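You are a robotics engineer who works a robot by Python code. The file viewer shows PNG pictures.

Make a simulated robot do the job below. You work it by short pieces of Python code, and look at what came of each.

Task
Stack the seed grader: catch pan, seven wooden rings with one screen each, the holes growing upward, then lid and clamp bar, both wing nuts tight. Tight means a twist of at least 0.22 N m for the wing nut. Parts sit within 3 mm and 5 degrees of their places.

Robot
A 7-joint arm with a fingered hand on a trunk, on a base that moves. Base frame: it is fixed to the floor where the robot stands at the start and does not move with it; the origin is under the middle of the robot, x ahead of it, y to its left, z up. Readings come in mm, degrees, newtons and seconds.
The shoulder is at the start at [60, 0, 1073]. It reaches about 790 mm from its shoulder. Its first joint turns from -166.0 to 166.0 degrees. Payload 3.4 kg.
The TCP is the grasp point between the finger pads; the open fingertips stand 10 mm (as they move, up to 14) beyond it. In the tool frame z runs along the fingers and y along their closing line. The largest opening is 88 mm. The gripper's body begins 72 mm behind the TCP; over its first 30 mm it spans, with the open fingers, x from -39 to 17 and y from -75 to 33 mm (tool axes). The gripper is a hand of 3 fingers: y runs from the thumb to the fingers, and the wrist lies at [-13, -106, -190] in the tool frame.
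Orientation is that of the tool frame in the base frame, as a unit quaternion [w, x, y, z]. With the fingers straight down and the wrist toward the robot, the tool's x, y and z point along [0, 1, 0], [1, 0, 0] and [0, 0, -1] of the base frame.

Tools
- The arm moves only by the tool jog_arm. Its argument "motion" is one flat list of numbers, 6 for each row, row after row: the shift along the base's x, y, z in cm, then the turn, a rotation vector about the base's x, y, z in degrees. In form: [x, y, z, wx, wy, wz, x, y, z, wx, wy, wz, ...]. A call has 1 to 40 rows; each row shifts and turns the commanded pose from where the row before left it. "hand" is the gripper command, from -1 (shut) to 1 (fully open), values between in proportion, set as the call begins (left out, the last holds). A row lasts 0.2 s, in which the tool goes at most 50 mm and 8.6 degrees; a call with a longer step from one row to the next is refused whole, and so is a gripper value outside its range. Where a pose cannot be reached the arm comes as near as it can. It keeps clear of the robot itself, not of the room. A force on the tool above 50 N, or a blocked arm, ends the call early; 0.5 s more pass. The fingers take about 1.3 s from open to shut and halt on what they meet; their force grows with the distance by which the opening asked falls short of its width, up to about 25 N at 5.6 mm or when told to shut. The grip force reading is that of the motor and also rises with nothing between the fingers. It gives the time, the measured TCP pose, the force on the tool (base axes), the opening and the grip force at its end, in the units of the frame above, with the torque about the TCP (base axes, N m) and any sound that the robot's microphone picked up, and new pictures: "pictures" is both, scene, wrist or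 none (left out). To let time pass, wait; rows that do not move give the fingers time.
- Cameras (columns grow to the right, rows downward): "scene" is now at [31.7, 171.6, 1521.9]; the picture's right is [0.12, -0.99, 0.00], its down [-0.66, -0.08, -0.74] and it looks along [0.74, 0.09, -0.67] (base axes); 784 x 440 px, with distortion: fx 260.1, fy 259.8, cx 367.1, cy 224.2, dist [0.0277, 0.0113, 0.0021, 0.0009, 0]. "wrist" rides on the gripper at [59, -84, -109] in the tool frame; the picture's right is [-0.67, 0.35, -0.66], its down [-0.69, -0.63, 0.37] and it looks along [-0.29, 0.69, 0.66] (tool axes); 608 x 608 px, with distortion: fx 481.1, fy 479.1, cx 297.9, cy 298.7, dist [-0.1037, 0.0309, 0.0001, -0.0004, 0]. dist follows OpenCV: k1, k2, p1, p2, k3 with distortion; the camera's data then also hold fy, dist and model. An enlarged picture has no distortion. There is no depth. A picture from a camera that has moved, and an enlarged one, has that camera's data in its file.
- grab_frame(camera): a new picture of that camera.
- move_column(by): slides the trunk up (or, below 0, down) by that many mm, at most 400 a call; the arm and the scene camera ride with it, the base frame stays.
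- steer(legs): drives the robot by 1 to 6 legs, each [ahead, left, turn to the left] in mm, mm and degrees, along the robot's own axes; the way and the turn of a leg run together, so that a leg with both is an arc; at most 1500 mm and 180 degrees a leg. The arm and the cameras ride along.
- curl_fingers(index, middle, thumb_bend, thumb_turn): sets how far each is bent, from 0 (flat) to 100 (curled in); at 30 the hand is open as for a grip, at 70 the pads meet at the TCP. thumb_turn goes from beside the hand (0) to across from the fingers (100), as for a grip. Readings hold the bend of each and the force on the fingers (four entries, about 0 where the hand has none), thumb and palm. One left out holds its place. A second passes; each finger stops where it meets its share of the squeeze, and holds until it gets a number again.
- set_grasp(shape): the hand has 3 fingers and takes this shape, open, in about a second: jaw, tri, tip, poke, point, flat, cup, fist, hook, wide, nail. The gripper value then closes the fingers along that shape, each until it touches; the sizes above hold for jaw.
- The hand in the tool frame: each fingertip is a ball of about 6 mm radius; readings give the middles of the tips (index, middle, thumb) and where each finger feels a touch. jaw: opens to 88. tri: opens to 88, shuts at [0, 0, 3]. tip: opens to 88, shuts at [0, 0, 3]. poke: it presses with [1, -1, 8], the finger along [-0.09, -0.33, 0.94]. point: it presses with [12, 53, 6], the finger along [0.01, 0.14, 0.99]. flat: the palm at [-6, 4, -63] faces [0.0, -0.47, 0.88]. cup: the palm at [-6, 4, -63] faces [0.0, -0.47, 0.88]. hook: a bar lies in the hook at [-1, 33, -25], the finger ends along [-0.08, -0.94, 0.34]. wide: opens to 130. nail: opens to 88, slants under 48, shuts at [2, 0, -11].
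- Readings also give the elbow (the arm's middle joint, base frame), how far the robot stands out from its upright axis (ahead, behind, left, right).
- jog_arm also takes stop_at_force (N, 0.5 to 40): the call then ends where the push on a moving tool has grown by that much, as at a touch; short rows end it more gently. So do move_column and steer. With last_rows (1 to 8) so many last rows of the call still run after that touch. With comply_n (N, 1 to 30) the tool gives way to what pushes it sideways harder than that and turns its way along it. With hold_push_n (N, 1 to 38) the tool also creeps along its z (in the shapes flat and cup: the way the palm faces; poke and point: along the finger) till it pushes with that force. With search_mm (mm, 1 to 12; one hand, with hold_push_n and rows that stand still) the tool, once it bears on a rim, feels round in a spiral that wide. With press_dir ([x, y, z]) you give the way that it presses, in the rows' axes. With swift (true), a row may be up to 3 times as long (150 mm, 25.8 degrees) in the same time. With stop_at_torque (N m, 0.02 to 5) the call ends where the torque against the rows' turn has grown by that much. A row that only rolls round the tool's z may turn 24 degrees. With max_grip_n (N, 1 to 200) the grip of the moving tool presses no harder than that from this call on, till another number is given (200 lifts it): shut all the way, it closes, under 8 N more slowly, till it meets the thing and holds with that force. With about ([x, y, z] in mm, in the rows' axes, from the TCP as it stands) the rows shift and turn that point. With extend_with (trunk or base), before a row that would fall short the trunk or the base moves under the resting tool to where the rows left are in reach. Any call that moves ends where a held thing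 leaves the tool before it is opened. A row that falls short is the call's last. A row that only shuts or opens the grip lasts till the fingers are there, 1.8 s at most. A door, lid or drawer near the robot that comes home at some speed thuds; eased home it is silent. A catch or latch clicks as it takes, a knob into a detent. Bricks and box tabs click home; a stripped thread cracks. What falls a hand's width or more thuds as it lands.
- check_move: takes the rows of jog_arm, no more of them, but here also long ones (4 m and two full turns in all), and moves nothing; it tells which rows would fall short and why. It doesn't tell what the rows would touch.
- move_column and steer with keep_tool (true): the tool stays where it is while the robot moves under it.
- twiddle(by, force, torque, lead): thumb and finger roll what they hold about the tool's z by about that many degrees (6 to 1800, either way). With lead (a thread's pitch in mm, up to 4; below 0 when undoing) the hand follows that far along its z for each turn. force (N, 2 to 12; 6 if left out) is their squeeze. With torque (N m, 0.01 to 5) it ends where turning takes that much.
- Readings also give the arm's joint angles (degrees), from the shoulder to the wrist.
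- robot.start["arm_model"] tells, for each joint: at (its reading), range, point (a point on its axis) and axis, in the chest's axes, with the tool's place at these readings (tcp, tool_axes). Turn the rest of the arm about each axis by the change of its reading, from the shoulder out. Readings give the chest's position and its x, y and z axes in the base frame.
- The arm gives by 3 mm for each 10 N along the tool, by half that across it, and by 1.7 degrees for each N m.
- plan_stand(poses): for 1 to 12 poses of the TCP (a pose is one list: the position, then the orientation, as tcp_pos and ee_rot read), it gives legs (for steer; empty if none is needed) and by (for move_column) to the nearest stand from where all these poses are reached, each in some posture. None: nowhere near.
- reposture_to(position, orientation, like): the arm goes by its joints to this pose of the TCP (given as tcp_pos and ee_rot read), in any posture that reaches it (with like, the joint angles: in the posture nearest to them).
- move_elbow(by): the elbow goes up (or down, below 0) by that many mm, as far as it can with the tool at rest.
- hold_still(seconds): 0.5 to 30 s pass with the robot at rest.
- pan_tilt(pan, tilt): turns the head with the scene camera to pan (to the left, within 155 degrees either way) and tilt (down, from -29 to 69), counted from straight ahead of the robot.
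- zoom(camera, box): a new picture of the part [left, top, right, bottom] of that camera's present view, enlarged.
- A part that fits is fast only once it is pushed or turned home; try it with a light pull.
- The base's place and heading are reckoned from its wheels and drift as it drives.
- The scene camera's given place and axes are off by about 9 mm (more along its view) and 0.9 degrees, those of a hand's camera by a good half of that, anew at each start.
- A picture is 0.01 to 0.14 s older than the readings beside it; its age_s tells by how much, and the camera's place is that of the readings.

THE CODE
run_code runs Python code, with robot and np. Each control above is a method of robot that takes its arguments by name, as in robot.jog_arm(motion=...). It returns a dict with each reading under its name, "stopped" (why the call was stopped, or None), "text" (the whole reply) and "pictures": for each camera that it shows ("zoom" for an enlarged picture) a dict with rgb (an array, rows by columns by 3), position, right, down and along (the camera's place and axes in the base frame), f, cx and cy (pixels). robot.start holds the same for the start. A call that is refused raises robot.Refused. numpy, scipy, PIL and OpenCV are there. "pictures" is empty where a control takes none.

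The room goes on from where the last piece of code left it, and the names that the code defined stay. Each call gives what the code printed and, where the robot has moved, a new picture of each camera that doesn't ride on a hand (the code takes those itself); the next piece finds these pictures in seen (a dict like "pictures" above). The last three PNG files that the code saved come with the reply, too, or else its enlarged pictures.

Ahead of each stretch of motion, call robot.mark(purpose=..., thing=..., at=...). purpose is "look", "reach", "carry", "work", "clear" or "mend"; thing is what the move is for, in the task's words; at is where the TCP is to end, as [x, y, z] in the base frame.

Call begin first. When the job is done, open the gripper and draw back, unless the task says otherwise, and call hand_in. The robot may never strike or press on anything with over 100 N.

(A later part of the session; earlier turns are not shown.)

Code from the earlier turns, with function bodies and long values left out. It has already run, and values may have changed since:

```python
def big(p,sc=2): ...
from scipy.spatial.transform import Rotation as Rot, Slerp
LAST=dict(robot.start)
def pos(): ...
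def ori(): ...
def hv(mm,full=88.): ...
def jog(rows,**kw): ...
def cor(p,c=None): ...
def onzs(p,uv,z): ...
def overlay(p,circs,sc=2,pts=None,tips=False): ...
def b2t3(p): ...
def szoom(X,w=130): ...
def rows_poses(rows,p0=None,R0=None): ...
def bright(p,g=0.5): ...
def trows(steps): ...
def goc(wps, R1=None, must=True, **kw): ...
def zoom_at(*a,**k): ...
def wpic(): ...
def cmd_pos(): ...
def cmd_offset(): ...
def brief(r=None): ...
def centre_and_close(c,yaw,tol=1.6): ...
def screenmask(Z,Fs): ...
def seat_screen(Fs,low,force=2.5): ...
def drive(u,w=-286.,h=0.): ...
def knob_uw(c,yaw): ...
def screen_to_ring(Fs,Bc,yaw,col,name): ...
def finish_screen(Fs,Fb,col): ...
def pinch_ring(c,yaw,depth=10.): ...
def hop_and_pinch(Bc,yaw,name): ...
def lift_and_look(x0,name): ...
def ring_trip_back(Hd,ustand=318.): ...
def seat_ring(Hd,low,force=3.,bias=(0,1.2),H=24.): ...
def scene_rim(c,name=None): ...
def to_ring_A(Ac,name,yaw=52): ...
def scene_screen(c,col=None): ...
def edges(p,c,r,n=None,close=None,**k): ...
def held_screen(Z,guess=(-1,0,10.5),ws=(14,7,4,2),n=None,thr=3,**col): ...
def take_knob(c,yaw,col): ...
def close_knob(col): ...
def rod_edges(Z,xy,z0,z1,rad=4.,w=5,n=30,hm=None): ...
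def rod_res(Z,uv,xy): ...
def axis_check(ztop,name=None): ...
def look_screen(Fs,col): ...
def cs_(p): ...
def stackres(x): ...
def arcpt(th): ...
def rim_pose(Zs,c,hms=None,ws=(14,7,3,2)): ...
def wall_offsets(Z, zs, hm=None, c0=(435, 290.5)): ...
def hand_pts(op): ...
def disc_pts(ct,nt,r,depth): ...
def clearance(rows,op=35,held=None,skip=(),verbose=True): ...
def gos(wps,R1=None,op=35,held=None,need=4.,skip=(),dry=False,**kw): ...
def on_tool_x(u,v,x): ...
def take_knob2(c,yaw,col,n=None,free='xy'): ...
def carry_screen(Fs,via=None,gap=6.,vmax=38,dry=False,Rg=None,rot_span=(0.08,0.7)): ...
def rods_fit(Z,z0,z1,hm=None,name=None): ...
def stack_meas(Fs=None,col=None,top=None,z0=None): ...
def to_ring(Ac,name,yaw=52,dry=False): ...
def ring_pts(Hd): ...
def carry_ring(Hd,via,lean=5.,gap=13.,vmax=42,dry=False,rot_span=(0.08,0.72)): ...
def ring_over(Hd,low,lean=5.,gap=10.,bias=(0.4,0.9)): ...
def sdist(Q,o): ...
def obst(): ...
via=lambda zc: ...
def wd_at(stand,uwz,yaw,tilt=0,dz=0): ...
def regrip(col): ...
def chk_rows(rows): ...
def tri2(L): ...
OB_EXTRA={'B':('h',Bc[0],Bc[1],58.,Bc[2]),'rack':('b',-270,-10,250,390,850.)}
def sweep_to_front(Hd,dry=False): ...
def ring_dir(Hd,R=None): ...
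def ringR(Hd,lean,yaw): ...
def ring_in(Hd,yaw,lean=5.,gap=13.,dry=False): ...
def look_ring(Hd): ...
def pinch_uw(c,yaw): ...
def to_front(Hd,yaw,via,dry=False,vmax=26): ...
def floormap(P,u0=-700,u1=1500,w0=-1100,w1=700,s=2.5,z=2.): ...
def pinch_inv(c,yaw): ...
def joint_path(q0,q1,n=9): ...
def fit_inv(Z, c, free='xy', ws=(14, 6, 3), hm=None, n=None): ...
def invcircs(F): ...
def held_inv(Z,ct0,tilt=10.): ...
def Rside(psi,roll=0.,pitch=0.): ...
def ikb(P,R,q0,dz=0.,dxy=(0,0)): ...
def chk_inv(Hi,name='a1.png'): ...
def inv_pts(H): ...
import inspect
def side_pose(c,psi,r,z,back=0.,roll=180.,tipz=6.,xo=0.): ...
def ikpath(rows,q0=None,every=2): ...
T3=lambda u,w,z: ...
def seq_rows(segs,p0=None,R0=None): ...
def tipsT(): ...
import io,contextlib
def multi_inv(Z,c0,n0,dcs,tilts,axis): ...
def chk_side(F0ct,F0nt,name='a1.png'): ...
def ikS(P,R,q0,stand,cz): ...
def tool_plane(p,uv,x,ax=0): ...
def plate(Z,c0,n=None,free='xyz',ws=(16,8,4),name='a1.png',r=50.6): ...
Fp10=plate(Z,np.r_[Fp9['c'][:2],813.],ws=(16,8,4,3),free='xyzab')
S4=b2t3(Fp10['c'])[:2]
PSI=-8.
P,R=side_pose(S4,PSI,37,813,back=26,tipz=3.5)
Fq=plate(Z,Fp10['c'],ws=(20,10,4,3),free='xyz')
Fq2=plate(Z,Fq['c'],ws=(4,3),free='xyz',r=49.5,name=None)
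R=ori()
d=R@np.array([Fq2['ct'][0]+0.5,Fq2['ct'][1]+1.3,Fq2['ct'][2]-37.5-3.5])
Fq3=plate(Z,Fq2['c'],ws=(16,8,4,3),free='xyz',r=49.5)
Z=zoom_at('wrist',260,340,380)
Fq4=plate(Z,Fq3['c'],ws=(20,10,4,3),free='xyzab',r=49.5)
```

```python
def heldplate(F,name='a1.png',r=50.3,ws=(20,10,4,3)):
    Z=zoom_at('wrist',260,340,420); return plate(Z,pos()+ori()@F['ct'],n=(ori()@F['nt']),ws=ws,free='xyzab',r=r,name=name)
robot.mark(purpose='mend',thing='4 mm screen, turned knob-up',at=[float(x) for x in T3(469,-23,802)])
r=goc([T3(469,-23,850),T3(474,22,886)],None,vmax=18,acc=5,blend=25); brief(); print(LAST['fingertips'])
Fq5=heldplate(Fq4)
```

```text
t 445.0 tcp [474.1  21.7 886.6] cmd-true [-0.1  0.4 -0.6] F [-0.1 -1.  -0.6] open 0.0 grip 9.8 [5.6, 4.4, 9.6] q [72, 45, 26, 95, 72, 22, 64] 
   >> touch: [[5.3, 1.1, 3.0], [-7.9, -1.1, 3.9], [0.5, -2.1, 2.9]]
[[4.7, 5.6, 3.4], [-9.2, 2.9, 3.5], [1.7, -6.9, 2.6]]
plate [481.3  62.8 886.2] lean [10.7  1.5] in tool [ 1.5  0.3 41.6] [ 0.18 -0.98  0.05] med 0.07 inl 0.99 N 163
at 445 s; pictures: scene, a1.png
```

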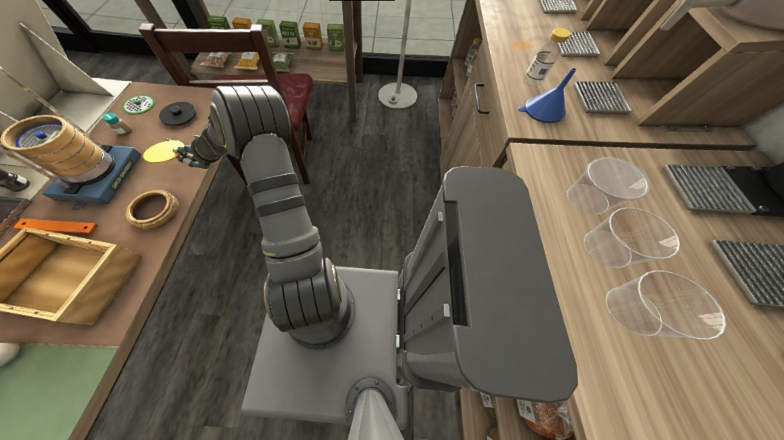

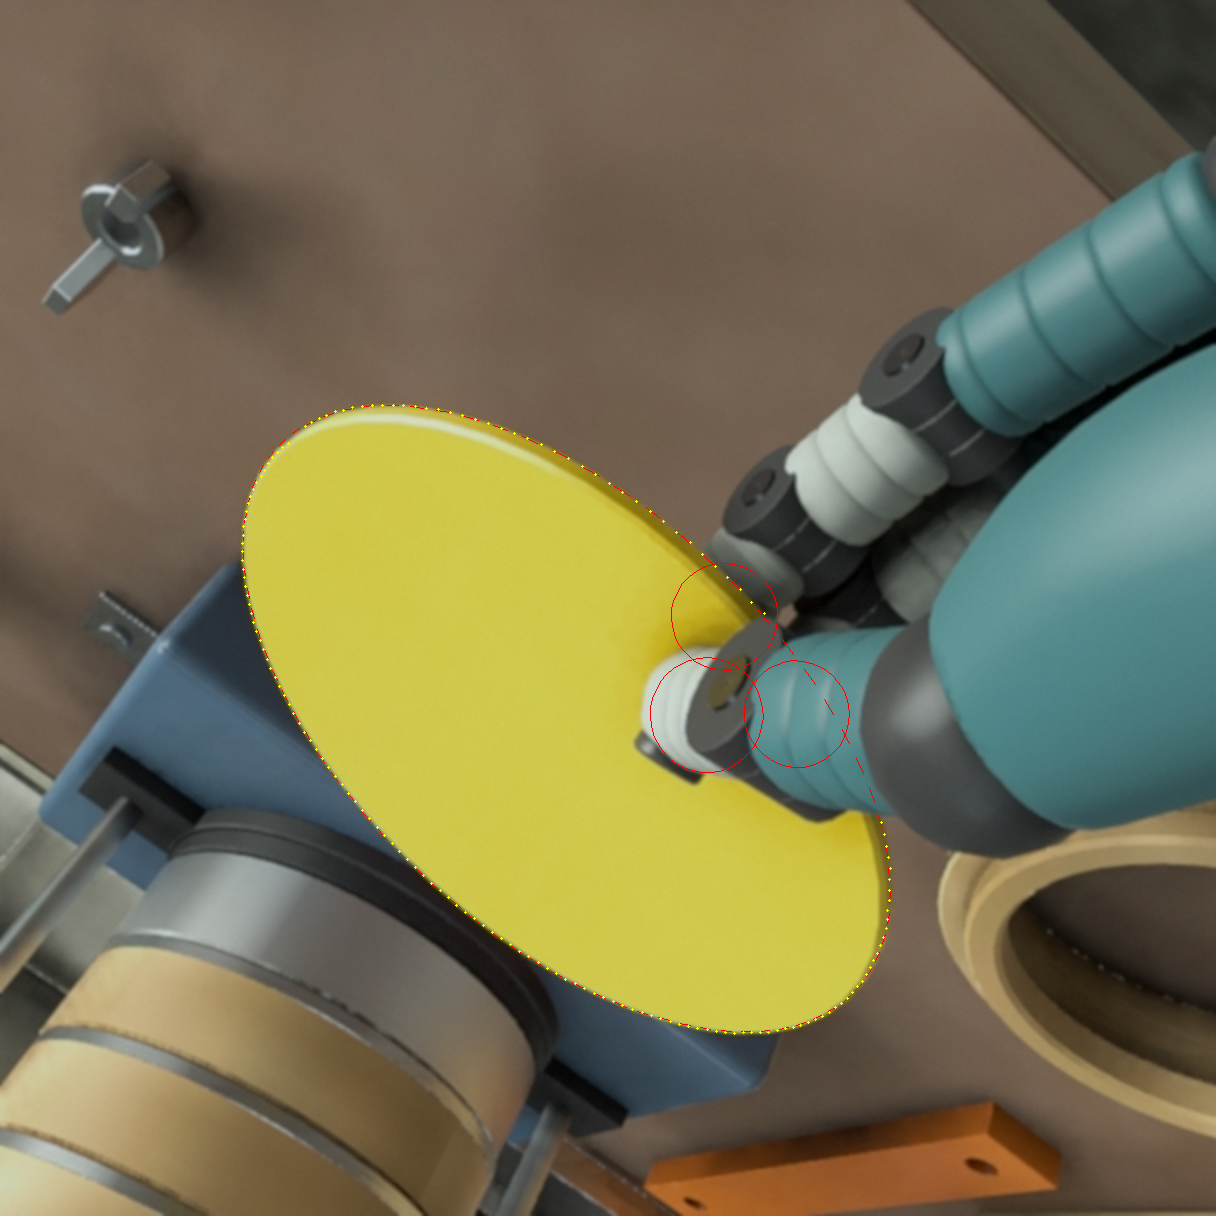

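```python
ZN1=zoom_at('wrist',95,212,100); big(bright(ZN1,.8),2).save('a2.png')
P2=pos()+cmd_offset()
for roll,psi2 in ((-10,-8),(-10,-20),(0,-8)):
    P3,R3=side_pose(S4,psi2,38,802,tipz=3.5,roll=roll)
    rows=seq_rows([(P2,Rside((PSI+psi2)/2,90),13),(P2,R3,14),(np.r_[P3[:2],860],R3,2),(P3,R3,2),(P3-R3[:,2]*40,R3,1)])
    print(roll,psi2,chk_rows(rows).split('\n')[0]); clearance(rows[:29],op=3,skip=('s4',))
    if (roll,psi2)==(-10,-8): ikpath(rows,every=3)
```

```text
-10 -8 every row is in reach
clearance (29 rows): 
0 [474.  22. 886.] [77, 46, 33, 97, 80, 14, 48] err 0.0 wrist [ 423. -162.  990.] elbow [ 287. -368. 1182.]
3 [474.  22. 886.] [40, 40, -9, 104, 135, 28, 2] err 0.0 wrist [ 388. -157.  974.] elbow [ 217. -287. 1201.]
6 [474.  22. 886.] [0, 60, -53, 107, 161, 45, 1] err 0.0 wrist [ 361. -154.  947.] elbow [ 116. -196. 1136.]
9 [474.  22. 886.] [44, 46, 1, 109, 164, 53, -74] err 51.7 wrist [ 343. -158.  909.] elbow [ 236. -278. 1177.]
12 [474.  22. 886.] [93, 82, 58, 104, 159, 60, -142] err 0.0 wrist [ 343. -151.  873.] elbow [ 350. -415. 1040.]
15 [474.  22. 886.] [87, 83, 51, 98, 145, 70, -146] err 0.0 wrist [ 354. -153.  836.] elbow [ 348. -394. 1033.]
18 [474.  22. 886.] [81, 82, 41, 89, 135, 79, -150] err 0.0 wrist [ 379. -156.  805.] elbow [ 344. -369. 1031.]
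21 [474.  22. 886.] [75, 83, 32, 79, 128, 87, -156] err 0.0 wrist [ 413. -161.  785.] elbow [ 337. -346. 1025.]
24 [474.  22. 886.] [70, 84, 23, 69, 122, 93, -164] err 0.0 wrist [ 452. -166.  779.] elbow [ 330. -328. 1017.]
27 [469.   1. 873.] [69, 85, 18, 65, 116, 98, -171] err 0.0 wrist [ 473. -191.  771.] elbow [ 331. -330. 1012.]
30 [465. -21. 802.] [73, 101, 24, 52, 105, 98, -171] err 0.0 wrist [ 469. -213.  700.] elbow [ 324. -348.  942.]
31 [459. -60. 802.] [86, 101, 32, 62, 89, 95, -172] err 1.7 wrist [ 463. -252.  700.] elbow [ 338. -398.  946.]
-10 -20 every row is in reach
clearance (29 rows): 
0 -8 every row is in reach
clearance (29 rows):
at 445 s; pictures: scene, a2.png
```

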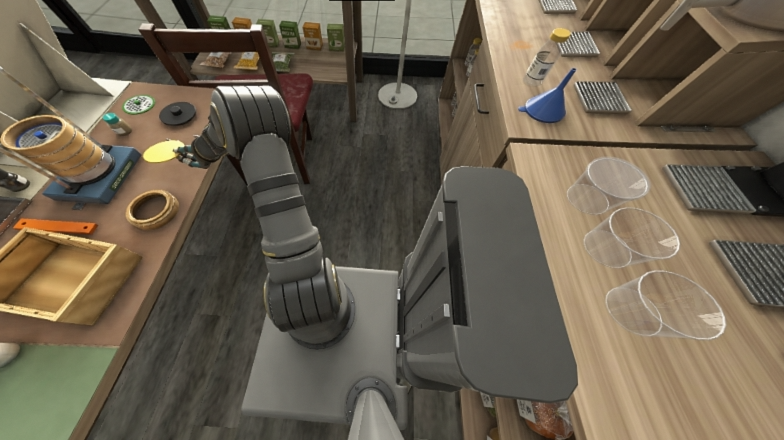

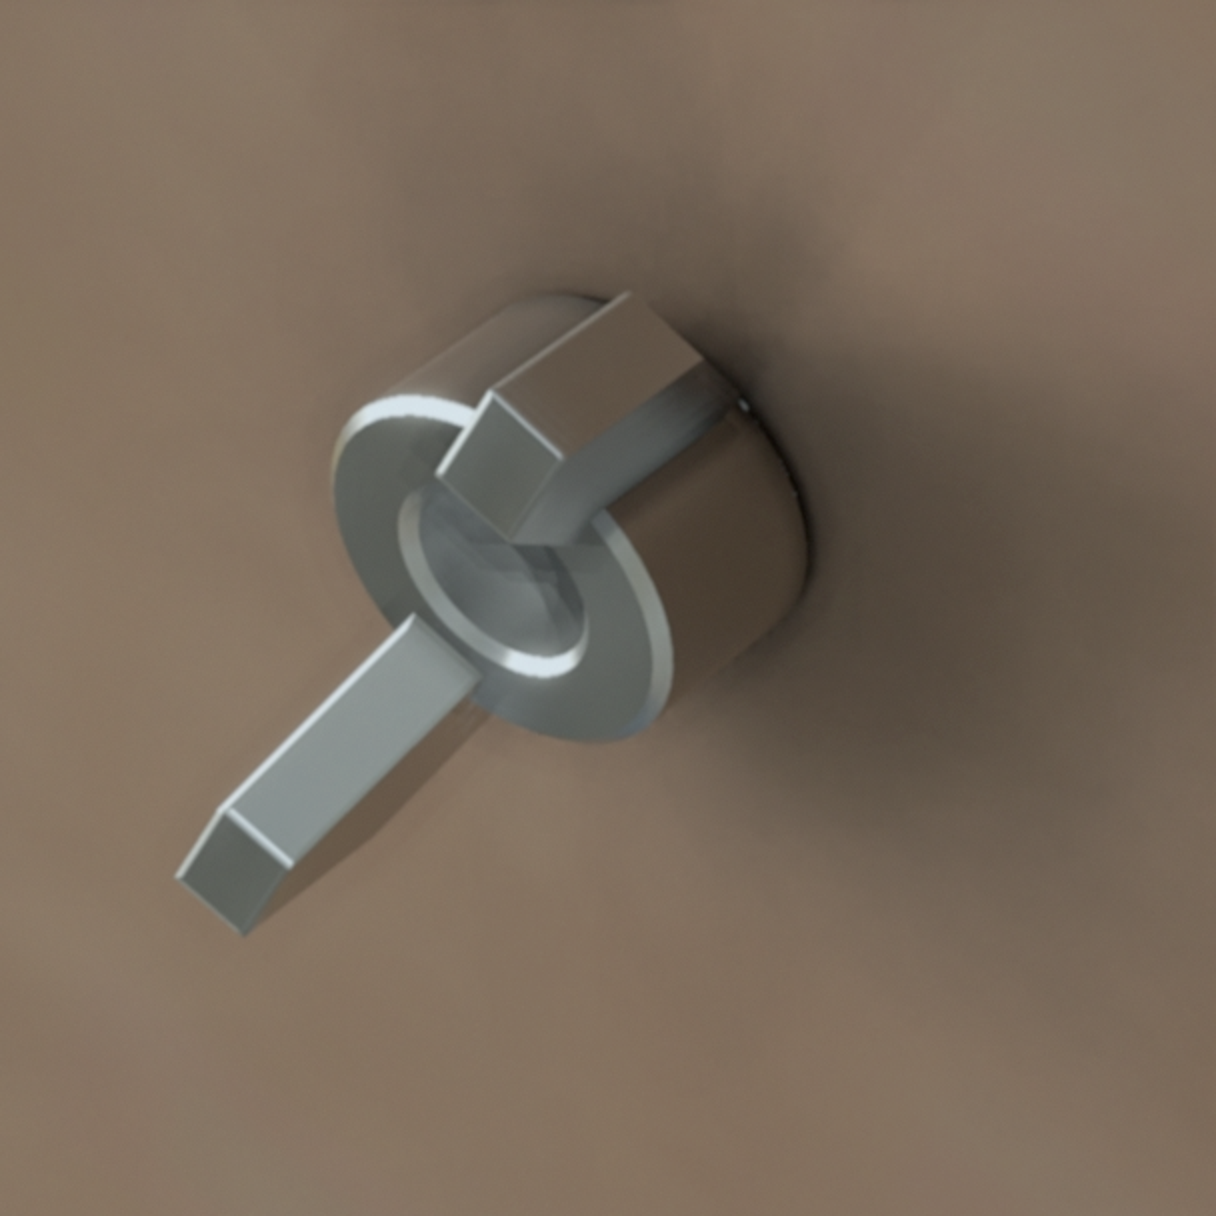

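```python
def ease(n,ramp=3):
    v=np.minimum(np.minimum((np.arange(n)+0.7)/ramp,(n-np.arange(n)-0.3)/ramp),1.); return v/v.sum()
zt=ori()[:,2]; zt=Rside(PSI)[:,2]
rows=np.array([np.r_[0,0,0,-zt*186*f] for f in ease(28)])
print(np.abs(rows[:,3:]).max(),chk_rows(rows).split('\n')[0], Rot.from_matrix(rows_poses(rows,p0=pos())[-1][1]@Rside(PSI,-6).T).magnitude())
r=jog(rows); brief(); print(LAST['fingertips'])
Wp=wpic(); overlay(bright(Wp,.9),[(pos()+ori()@Fq5['ct'],50.3,ori()@Fq5['nt'])],tips=True).save('a1.png')
```

```text
5.966967485651848 every row is in reach 0.0022140364166667427
t 451.2 tcp [473.2  21.4 885.6] cmd-true [0.7 0.6 0.3] F [-0.1  0.6 -0.8] open 0.0 grip 10.1 [5.4, 4.1, 9.9] q [75, 88, 32, 64, -73, -88, 10] 
   >> touch: [[4.2, 1.6, 1.5], [-8.4, -0.3, 3.3], [-0.2, -2.0, 3.1]]
[[4.7, 5.6, 3.4], [-8.5, 2.8, 4.2], [0.3, -6.0, 1.2]]
at 451 s; pictures: scene, a1.png
```

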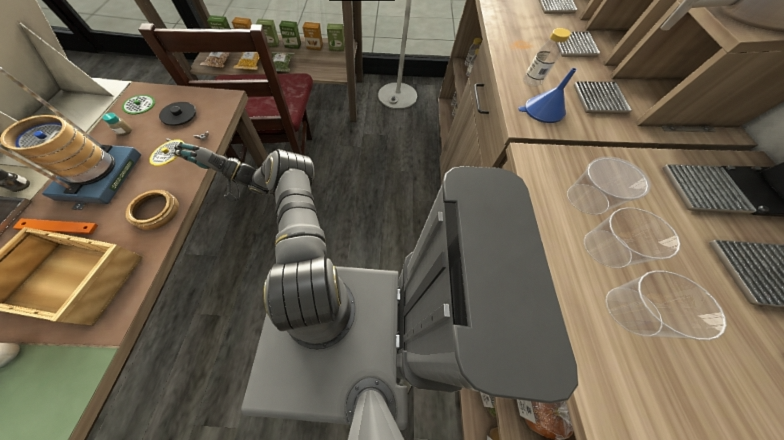

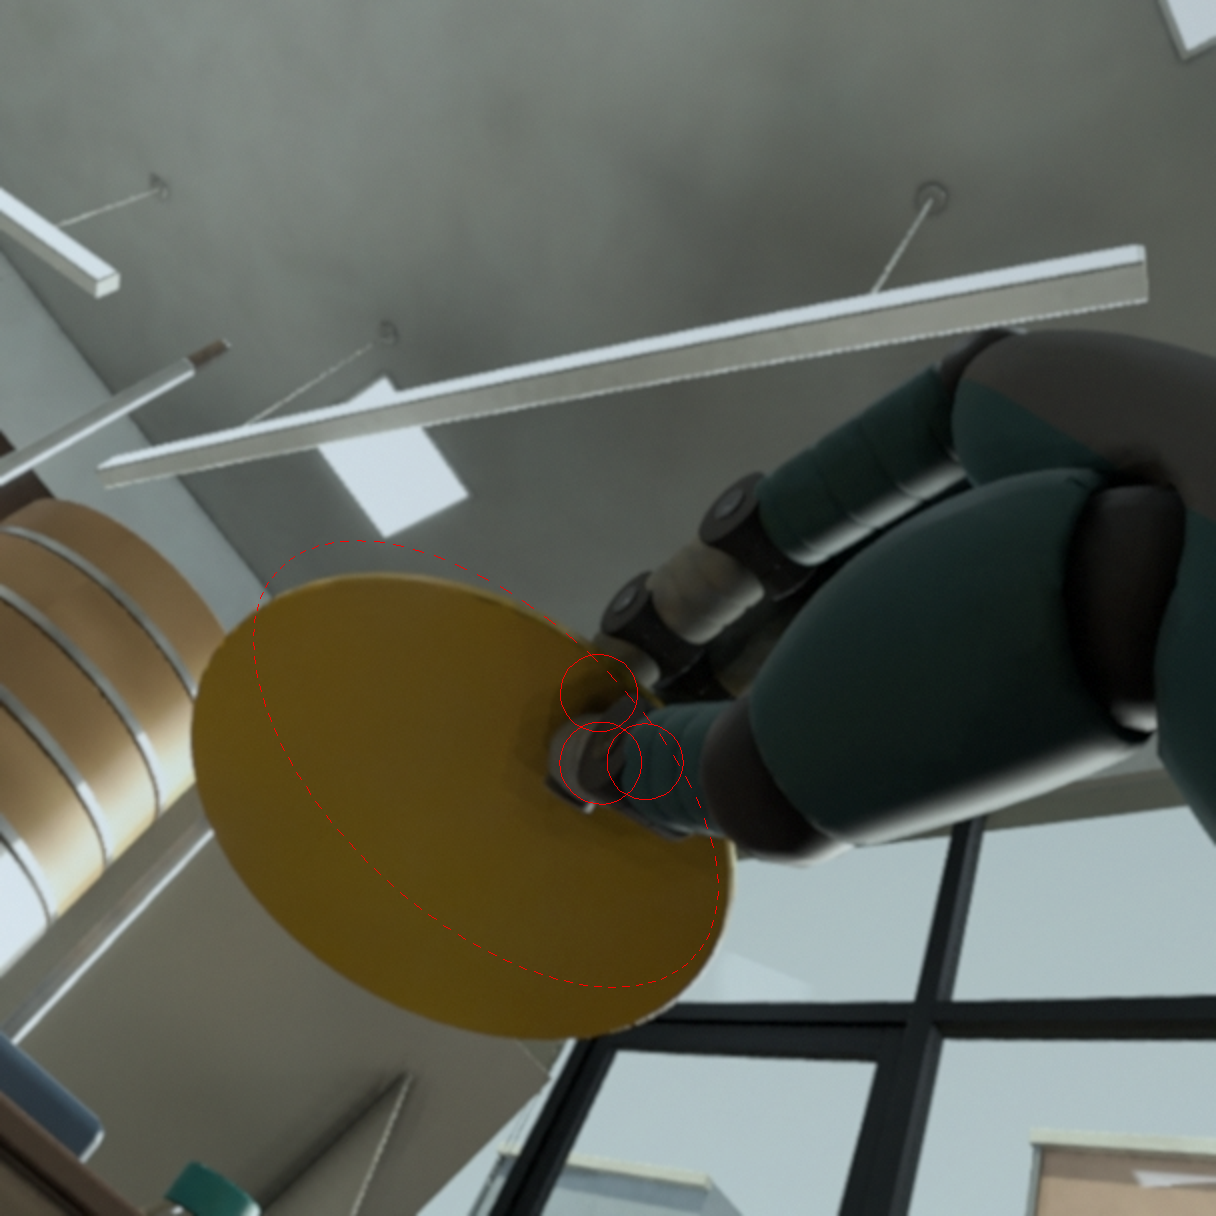

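```python
def heldplate2(F,guess,name='a1.png'):
    Z=zoom_at('wrist',250,390,400); best=None; R=ori()
    for a in guess:
        Rt=Rot.from_euler('x',a,degrees=True).as_matrix(); piv=np.array([0,0,3.])
        with contextlib.redirect_stdout(io.StringIO()):
            try: H=plate(Z,pos()+R@(piv+Rt@(F['ct']-piv)),n=R@Rt@F['nt'],ws=(20,10,4,3),free='xyzab',r=50.3,name=None)
            except Exception: continue
        if best is None or H['N']*H['inl']>best[0]: best=(H['N']*H['inl'],H)
    return plate(Z,best[1]['c'],n=best[1]['n'],ws=(4,3),free='xyzab',r=50.3,name=name)
Fq6=heldplate2(Fq5,(10,14,18,22))
r=goc([T3(468,-12,870),T3(466,-23,850),T3(466,-23,828)],None,vmax=16,acc=5,blend=15); brief(); print(LAST['fingertips'],tipsT())
Fq7=heldplate2(Fq6,(0,3,-3))
Wp=wpic(); overlay(bright(Wp,.7),[Fq7],tips=True).save('a2.png')
```

```text
plate [480.2  62.2 876.1] lean [ 3.3 13.8] in tool [-0.2 -9.5 41.4] [-0.12  0.96  0.24] med 0.06 inl 0.99 N 166
t 453.2 tcp [466.3 -24.2 828.8] cmd-true [-0.2  1.2 -0.8] F [-0.4  0.4 -0.2] open 0.0 grip 10.2 [5.1, 3.8, 9.6] q [78, 94, 27, 63, -76, -96, 8] 
   >> touch: [[4.7, 2.0, 1.0], [-8.8, -0.1, 2.2], [-0.3, -1.9, 2.6]]
[[4.7, 5.6, 3.4], [-8.5, 2.8, 4.2], [0.3, -6.0, 1.2]] [[461.6 -20.1 833.9]
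 [475.  -21.2 832.5]
 [466.7 -23.1 822.8]]
plate [472.9  16.1 818.1] lean [ 3.  15.2] in tool [  0.3 -10.7  40.9] [-0.11  0.96  0.27] med 0.06 inl 0.97 N 80
at 453 s; pictures: scene, a1.png, a2.png
```

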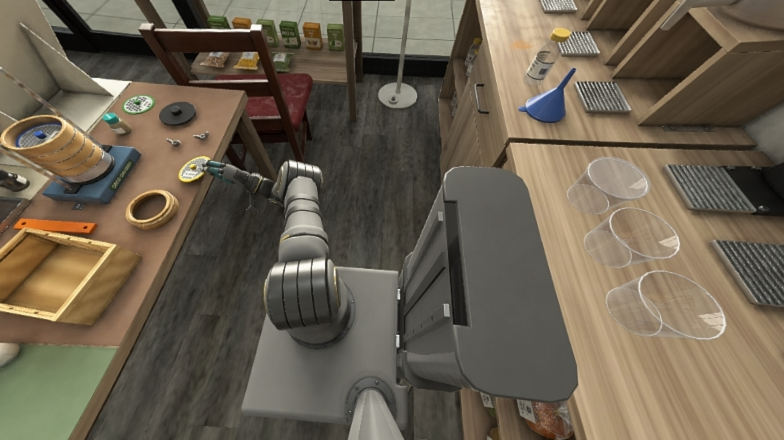

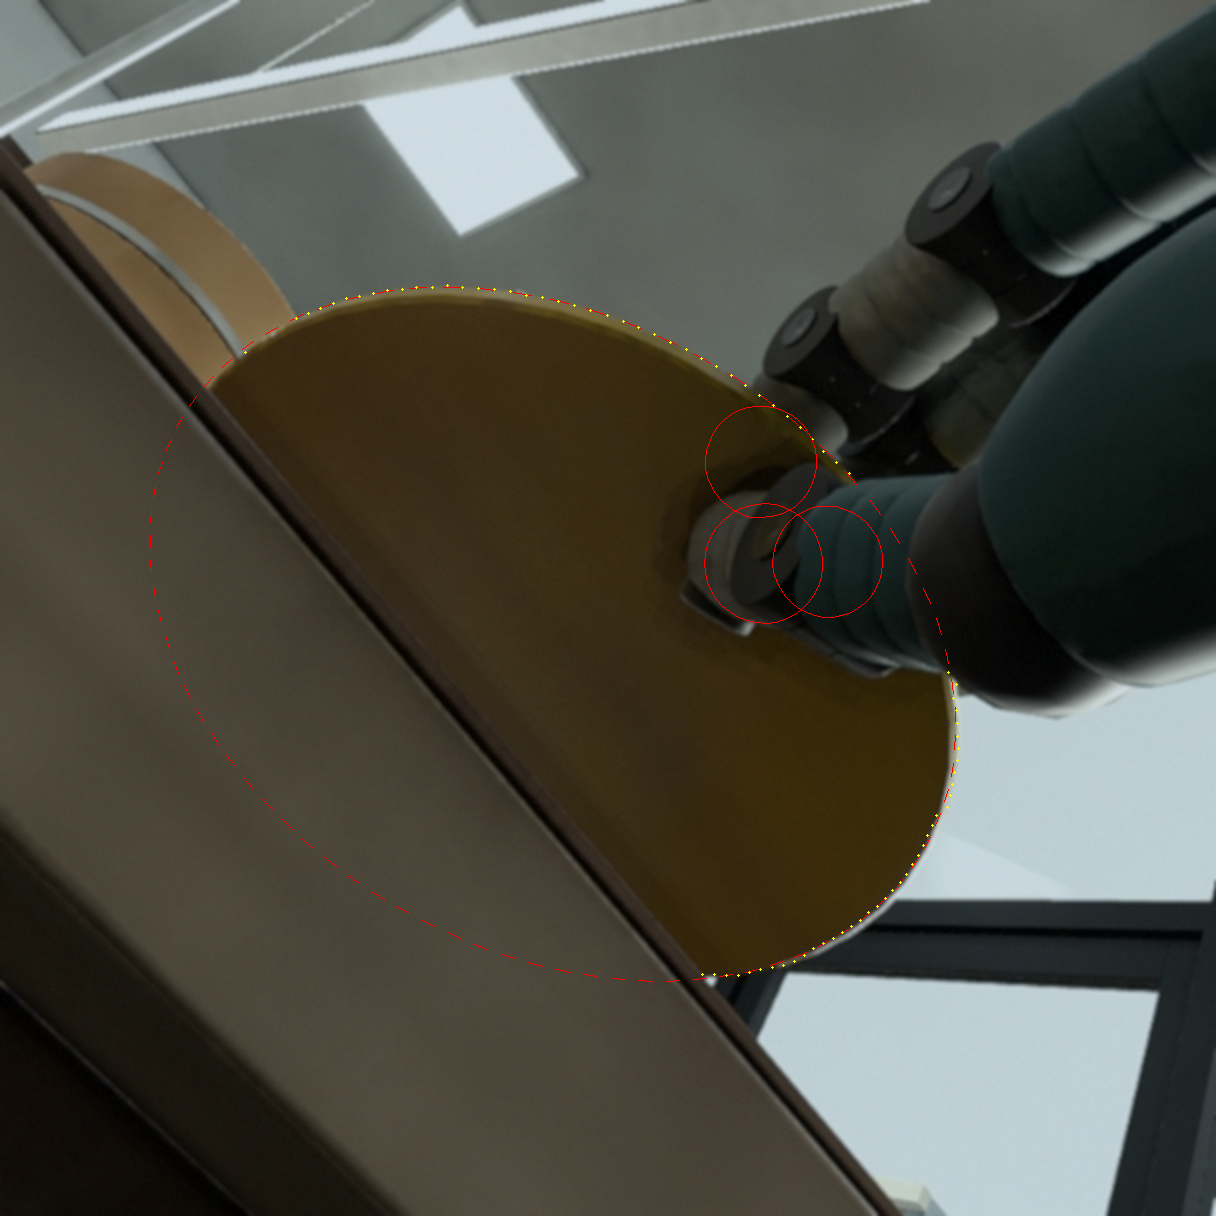

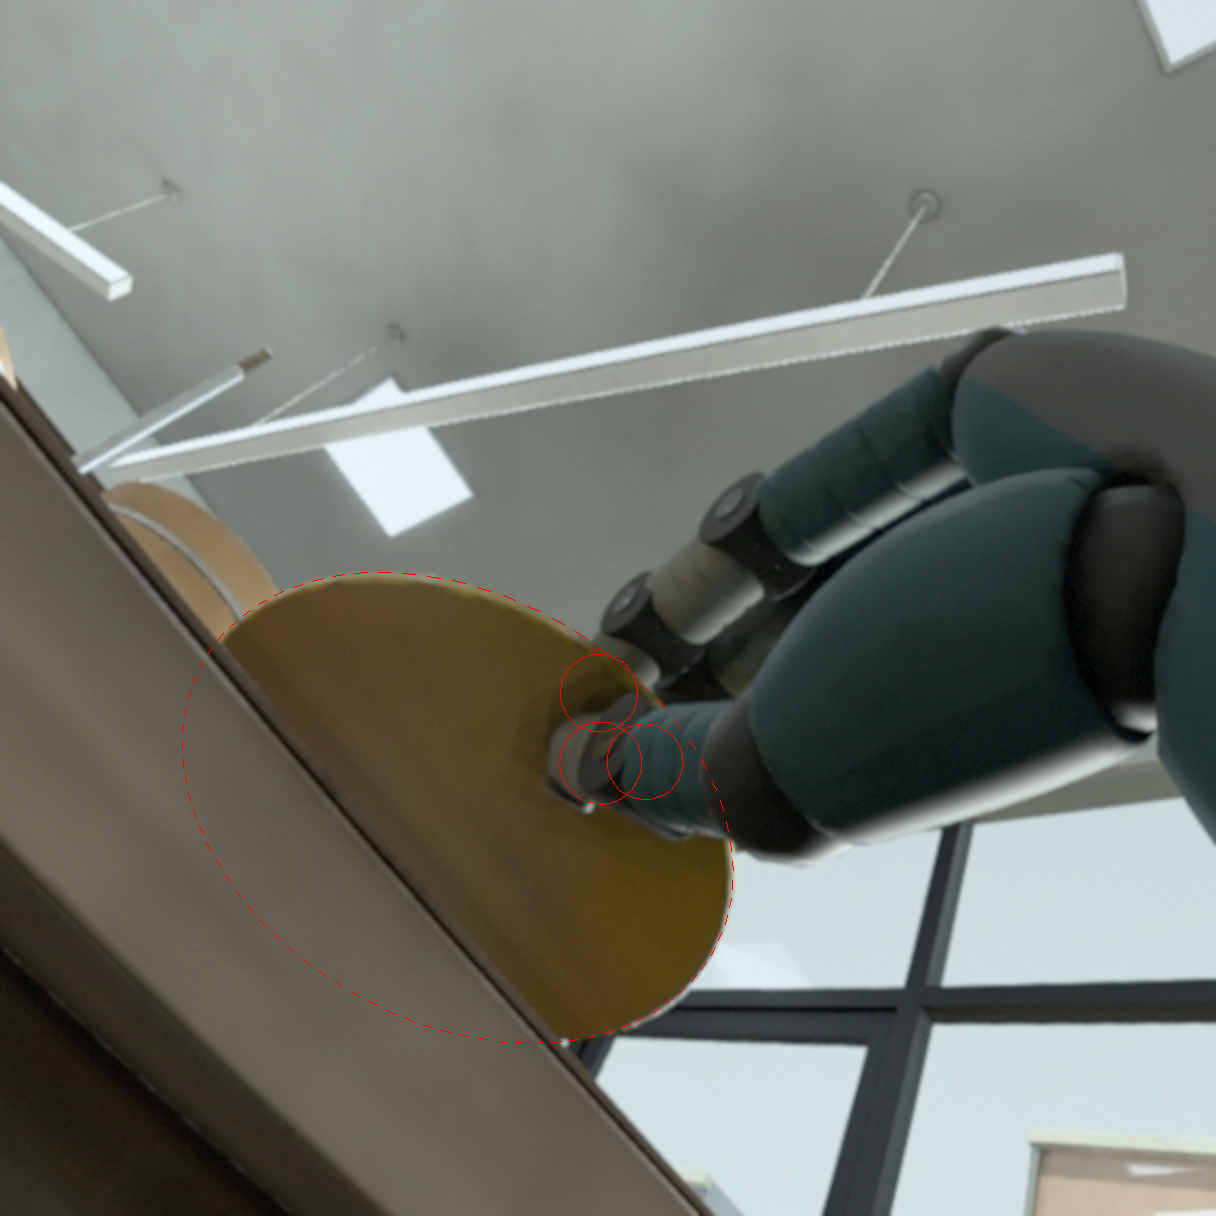

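```python
for uv in ((40,226),(200,425),(300,545)):
    print(b2t3(onzs(cor(Wp),np.array([uv],float),800.5)[0]))
r=jog(trows([(0,1,-5),(0,1,-5),(0,0.5,-5),(0,0,-4),(0,0,-3),(0,0,-2),(0,0,-1)]),stop_at_force=2.5); brief(); print(LAST['fingertips'],tipsT())
Zs=szoom(T3(473,18,803),90); big(Zs,2).save('a1.png')
Wp=wpic(); overlay(bright(Wp,.7),[],tips=True).save('a2.png')
```

```text
[391.37  -2.77 800.5 ]
[459.44  -2.26 800.5 ]
[515.64  -0.91 800.5 ]
t 455.1 tcp [467.3 -20.4 804.6] cmd-true [-1.2  0.  -1.6] F [-1.1 -1.2 -0.5] open 0.0 grip 10.0 [4.5, 4.0, 8.6] q [75, 101, 26, 53, -76, -96, 11] 
   >> touch: [[5.2, 2.6, 3.4], [-9.4, -0.2, 3.5], [-0.1, -1.7, 1.9]]
[[4.7, 5.6, 3.4], [-8.5, 2.8, 4.2], [0.3, -6.0, 1.2]] [[462.6 -16.3 809.7]
 [476.  -17.4 808.3]
 [467.8 -19.2 798.6]]
at 455 s; pictures: scene, a1.png, a2.png
```

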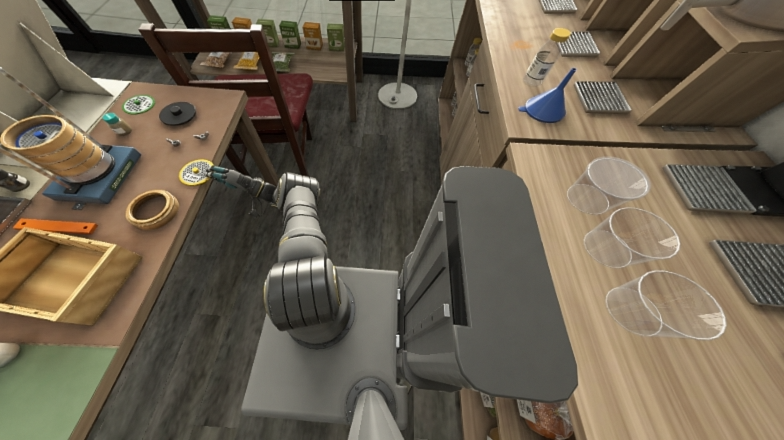

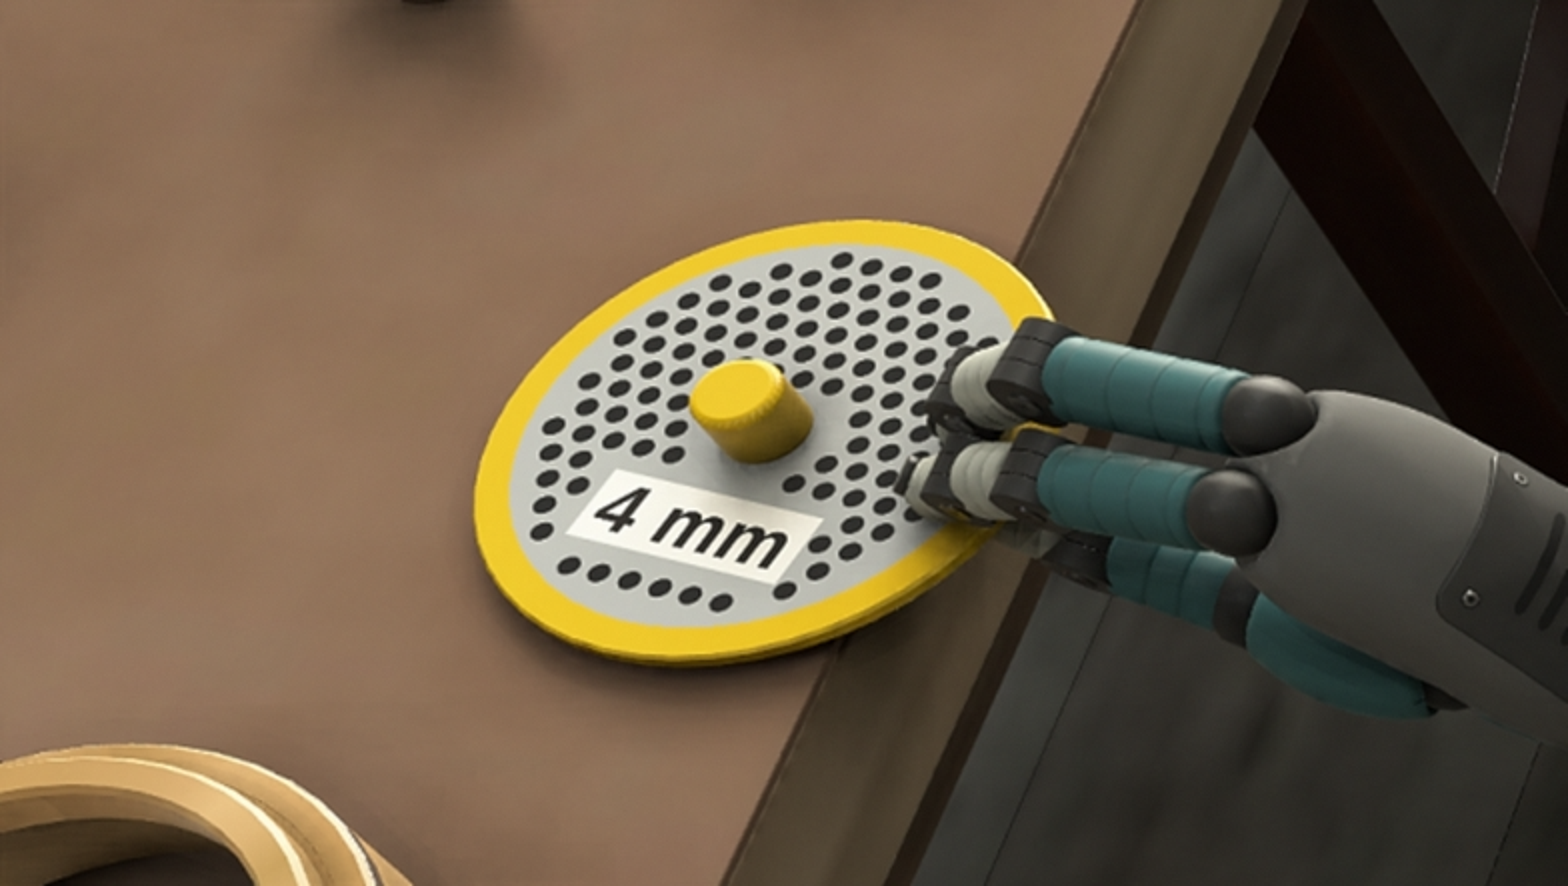

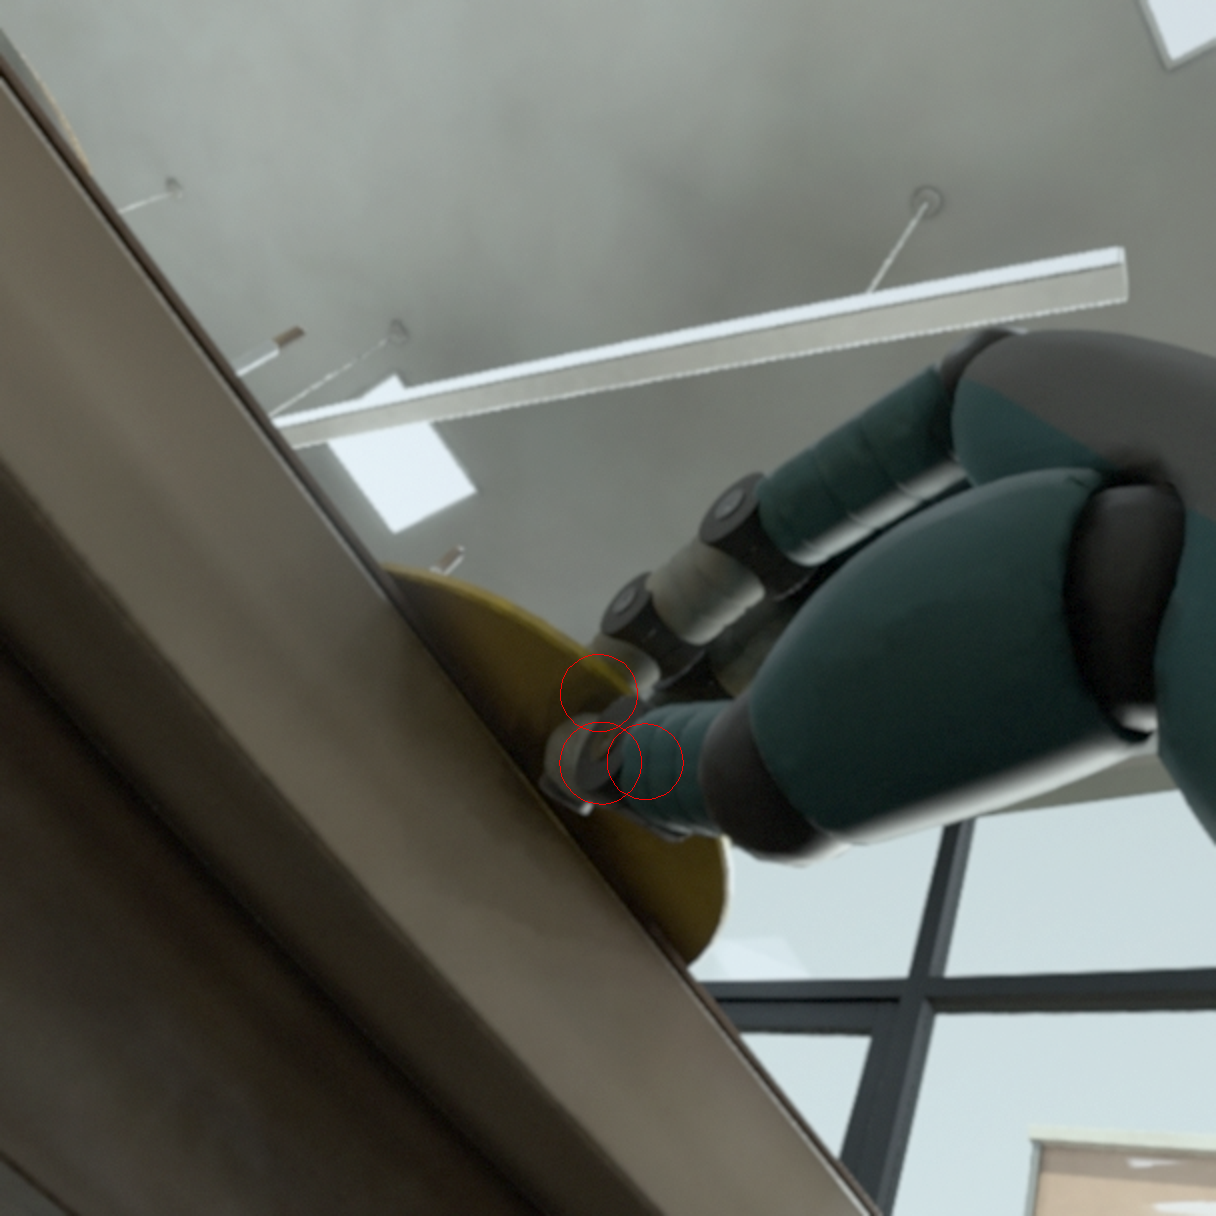

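```python
zt=ori()[:,2]
robot.mark(purpose='clear',thing='4 mm screen',at=[float(x) for x in pos()-zt*42])
r=jog(np.r_[np.zeros((3,6)),[np.r_[-zt*d/10,0,0,0] for d in (7,13,14,8)]],hand=hv(34,130)); brief(); print(LAST['fingertips'])
Zs=szoom(T3(440,30,803),160); big(Zs,2).save('a1.png')
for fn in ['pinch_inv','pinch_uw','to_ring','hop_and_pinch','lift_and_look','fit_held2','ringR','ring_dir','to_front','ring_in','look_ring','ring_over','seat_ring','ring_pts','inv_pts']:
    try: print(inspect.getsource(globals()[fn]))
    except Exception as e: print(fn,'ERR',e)
```

```text
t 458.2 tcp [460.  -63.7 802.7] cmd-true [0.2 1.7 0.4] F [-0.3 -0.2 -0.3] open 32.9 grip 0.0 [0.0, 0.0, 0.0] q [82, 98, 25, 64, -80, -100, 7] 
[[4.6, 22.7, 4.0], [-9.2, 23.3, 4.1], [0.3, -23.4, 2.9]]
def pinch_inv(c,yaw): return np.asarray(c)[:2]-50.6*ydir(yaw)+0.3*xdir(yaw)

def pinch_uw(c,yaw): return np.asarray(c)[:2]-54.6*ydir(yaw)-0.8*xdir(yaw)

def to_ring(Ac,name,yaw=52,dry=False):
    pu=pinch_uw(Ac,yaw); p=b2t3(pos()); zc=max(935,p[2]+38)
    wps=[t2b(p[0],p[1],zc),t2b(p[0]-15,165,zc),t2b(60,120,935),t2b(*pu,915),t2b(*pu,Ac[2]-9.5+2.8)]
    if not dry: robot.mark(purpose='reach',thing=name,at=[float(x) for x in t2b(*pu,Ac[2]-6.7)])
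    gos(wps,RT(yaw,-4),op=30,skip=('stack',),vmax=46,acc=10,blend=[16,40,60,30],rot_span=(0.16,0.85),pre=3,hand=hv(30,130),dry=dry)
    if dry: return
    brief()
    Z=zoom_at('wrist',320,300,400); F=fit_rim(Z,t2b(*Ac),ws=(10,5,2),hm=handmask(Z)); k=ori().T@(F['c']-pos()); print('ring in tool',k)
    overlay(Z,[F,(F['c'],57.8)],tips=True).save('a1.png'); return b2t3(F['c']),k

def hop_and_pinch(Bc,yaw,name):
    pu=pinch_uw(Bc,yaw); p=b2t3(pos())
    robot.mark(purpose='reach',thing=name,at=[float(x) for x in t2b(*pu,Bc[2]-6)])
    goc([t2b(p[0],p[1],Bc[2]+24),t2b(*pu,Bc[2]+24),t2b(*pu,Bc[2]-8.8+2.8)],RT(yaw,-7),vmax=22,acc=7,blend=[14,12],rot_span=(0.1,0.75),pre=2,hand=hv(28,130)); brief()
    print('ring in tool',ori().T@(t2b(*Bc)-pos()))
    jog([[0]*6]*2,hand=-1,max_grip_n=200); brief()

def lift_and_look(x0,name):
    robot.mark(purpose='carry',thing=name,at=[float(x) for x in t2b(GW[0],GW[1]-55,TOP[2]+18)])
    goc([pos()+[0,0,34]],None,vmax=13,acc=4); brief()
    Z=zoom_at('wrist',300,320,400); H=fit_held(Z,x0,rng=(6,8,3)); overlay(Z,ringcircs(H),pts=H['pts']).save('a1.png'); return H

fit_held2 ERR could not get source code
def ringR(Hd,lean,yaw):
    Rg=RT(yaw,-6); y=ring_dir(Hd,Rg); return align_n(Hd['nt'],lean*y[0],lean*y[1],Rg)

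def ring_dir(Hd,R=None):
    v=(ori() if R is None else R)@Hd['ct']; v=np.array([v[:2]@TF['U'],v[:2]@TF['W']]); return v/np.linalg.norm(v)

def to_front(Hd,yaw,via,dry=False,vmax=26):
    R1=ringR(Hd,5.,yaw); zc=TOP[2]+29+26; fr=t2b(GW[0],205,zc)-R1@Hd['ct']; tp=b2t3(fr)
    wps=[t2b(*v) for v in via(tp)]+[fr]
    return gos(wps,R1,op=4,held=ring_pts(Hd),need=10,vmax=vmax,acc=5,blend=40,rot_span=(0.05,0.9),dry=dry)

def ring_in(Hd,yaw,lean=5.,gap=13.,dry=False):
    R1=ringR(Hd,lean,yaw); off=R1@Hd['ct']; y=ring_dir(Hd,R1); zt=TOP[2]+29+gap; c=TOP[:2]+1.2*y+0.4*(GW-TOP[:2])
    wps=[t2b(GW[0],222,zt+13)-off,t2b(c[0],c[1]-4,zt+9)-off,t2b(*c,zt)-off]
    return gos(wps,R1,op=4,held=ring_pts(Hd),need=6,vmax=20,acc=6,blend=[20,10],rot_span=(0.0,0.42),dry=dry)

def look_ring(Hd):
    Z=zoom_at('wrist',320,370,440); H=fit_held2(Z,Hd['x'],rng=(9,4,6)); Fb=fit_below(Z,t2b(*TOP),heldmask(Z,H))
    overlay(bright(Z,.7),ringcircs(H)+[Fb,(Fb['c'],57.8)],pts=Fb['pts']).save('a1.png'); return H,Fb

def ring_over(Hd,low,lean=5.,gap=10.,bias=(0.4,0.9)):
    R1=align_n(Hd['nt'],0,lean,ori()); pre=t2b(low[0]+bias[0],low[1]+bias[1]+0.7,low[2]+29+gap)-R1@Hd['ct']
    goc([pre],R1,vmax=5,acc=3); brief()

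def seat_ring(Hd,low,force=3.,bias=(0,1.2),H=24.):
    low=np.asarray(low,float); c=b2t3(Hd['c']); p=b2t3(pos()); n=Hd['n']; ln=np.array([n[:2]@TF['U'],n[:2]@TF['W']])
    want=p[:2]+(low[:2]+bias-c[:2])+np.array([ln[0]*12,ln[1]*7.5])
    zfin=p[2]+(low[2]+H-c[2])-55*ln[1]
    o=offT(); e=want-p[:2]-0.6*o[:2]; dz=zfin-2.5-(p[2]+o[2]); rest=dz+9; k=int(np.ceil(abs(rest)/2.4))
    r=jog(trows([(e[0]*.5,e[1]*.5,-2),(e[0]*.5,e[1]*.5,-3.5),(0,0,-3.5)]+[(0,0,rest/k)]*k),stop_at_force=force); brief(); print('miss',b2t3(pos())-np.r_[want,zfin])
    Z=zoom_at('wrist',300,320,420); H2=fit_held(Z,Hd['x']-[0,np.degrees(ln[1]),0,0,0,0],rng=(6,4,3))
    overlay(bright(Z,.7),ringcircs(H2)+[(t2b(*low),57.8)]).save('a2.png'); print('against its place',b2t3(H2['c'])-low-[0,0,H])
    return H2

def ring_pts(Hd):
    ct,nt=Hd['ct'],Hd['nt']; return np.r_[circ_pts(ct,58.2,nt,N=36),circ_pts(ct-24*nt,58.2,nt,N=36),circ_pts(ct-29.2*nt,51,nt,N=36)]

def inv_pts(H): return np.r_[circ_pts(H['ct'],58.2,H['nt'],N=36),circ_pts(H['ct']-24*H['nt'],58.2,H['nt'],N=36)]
at 458 s; pictures: scene, a1.png
```

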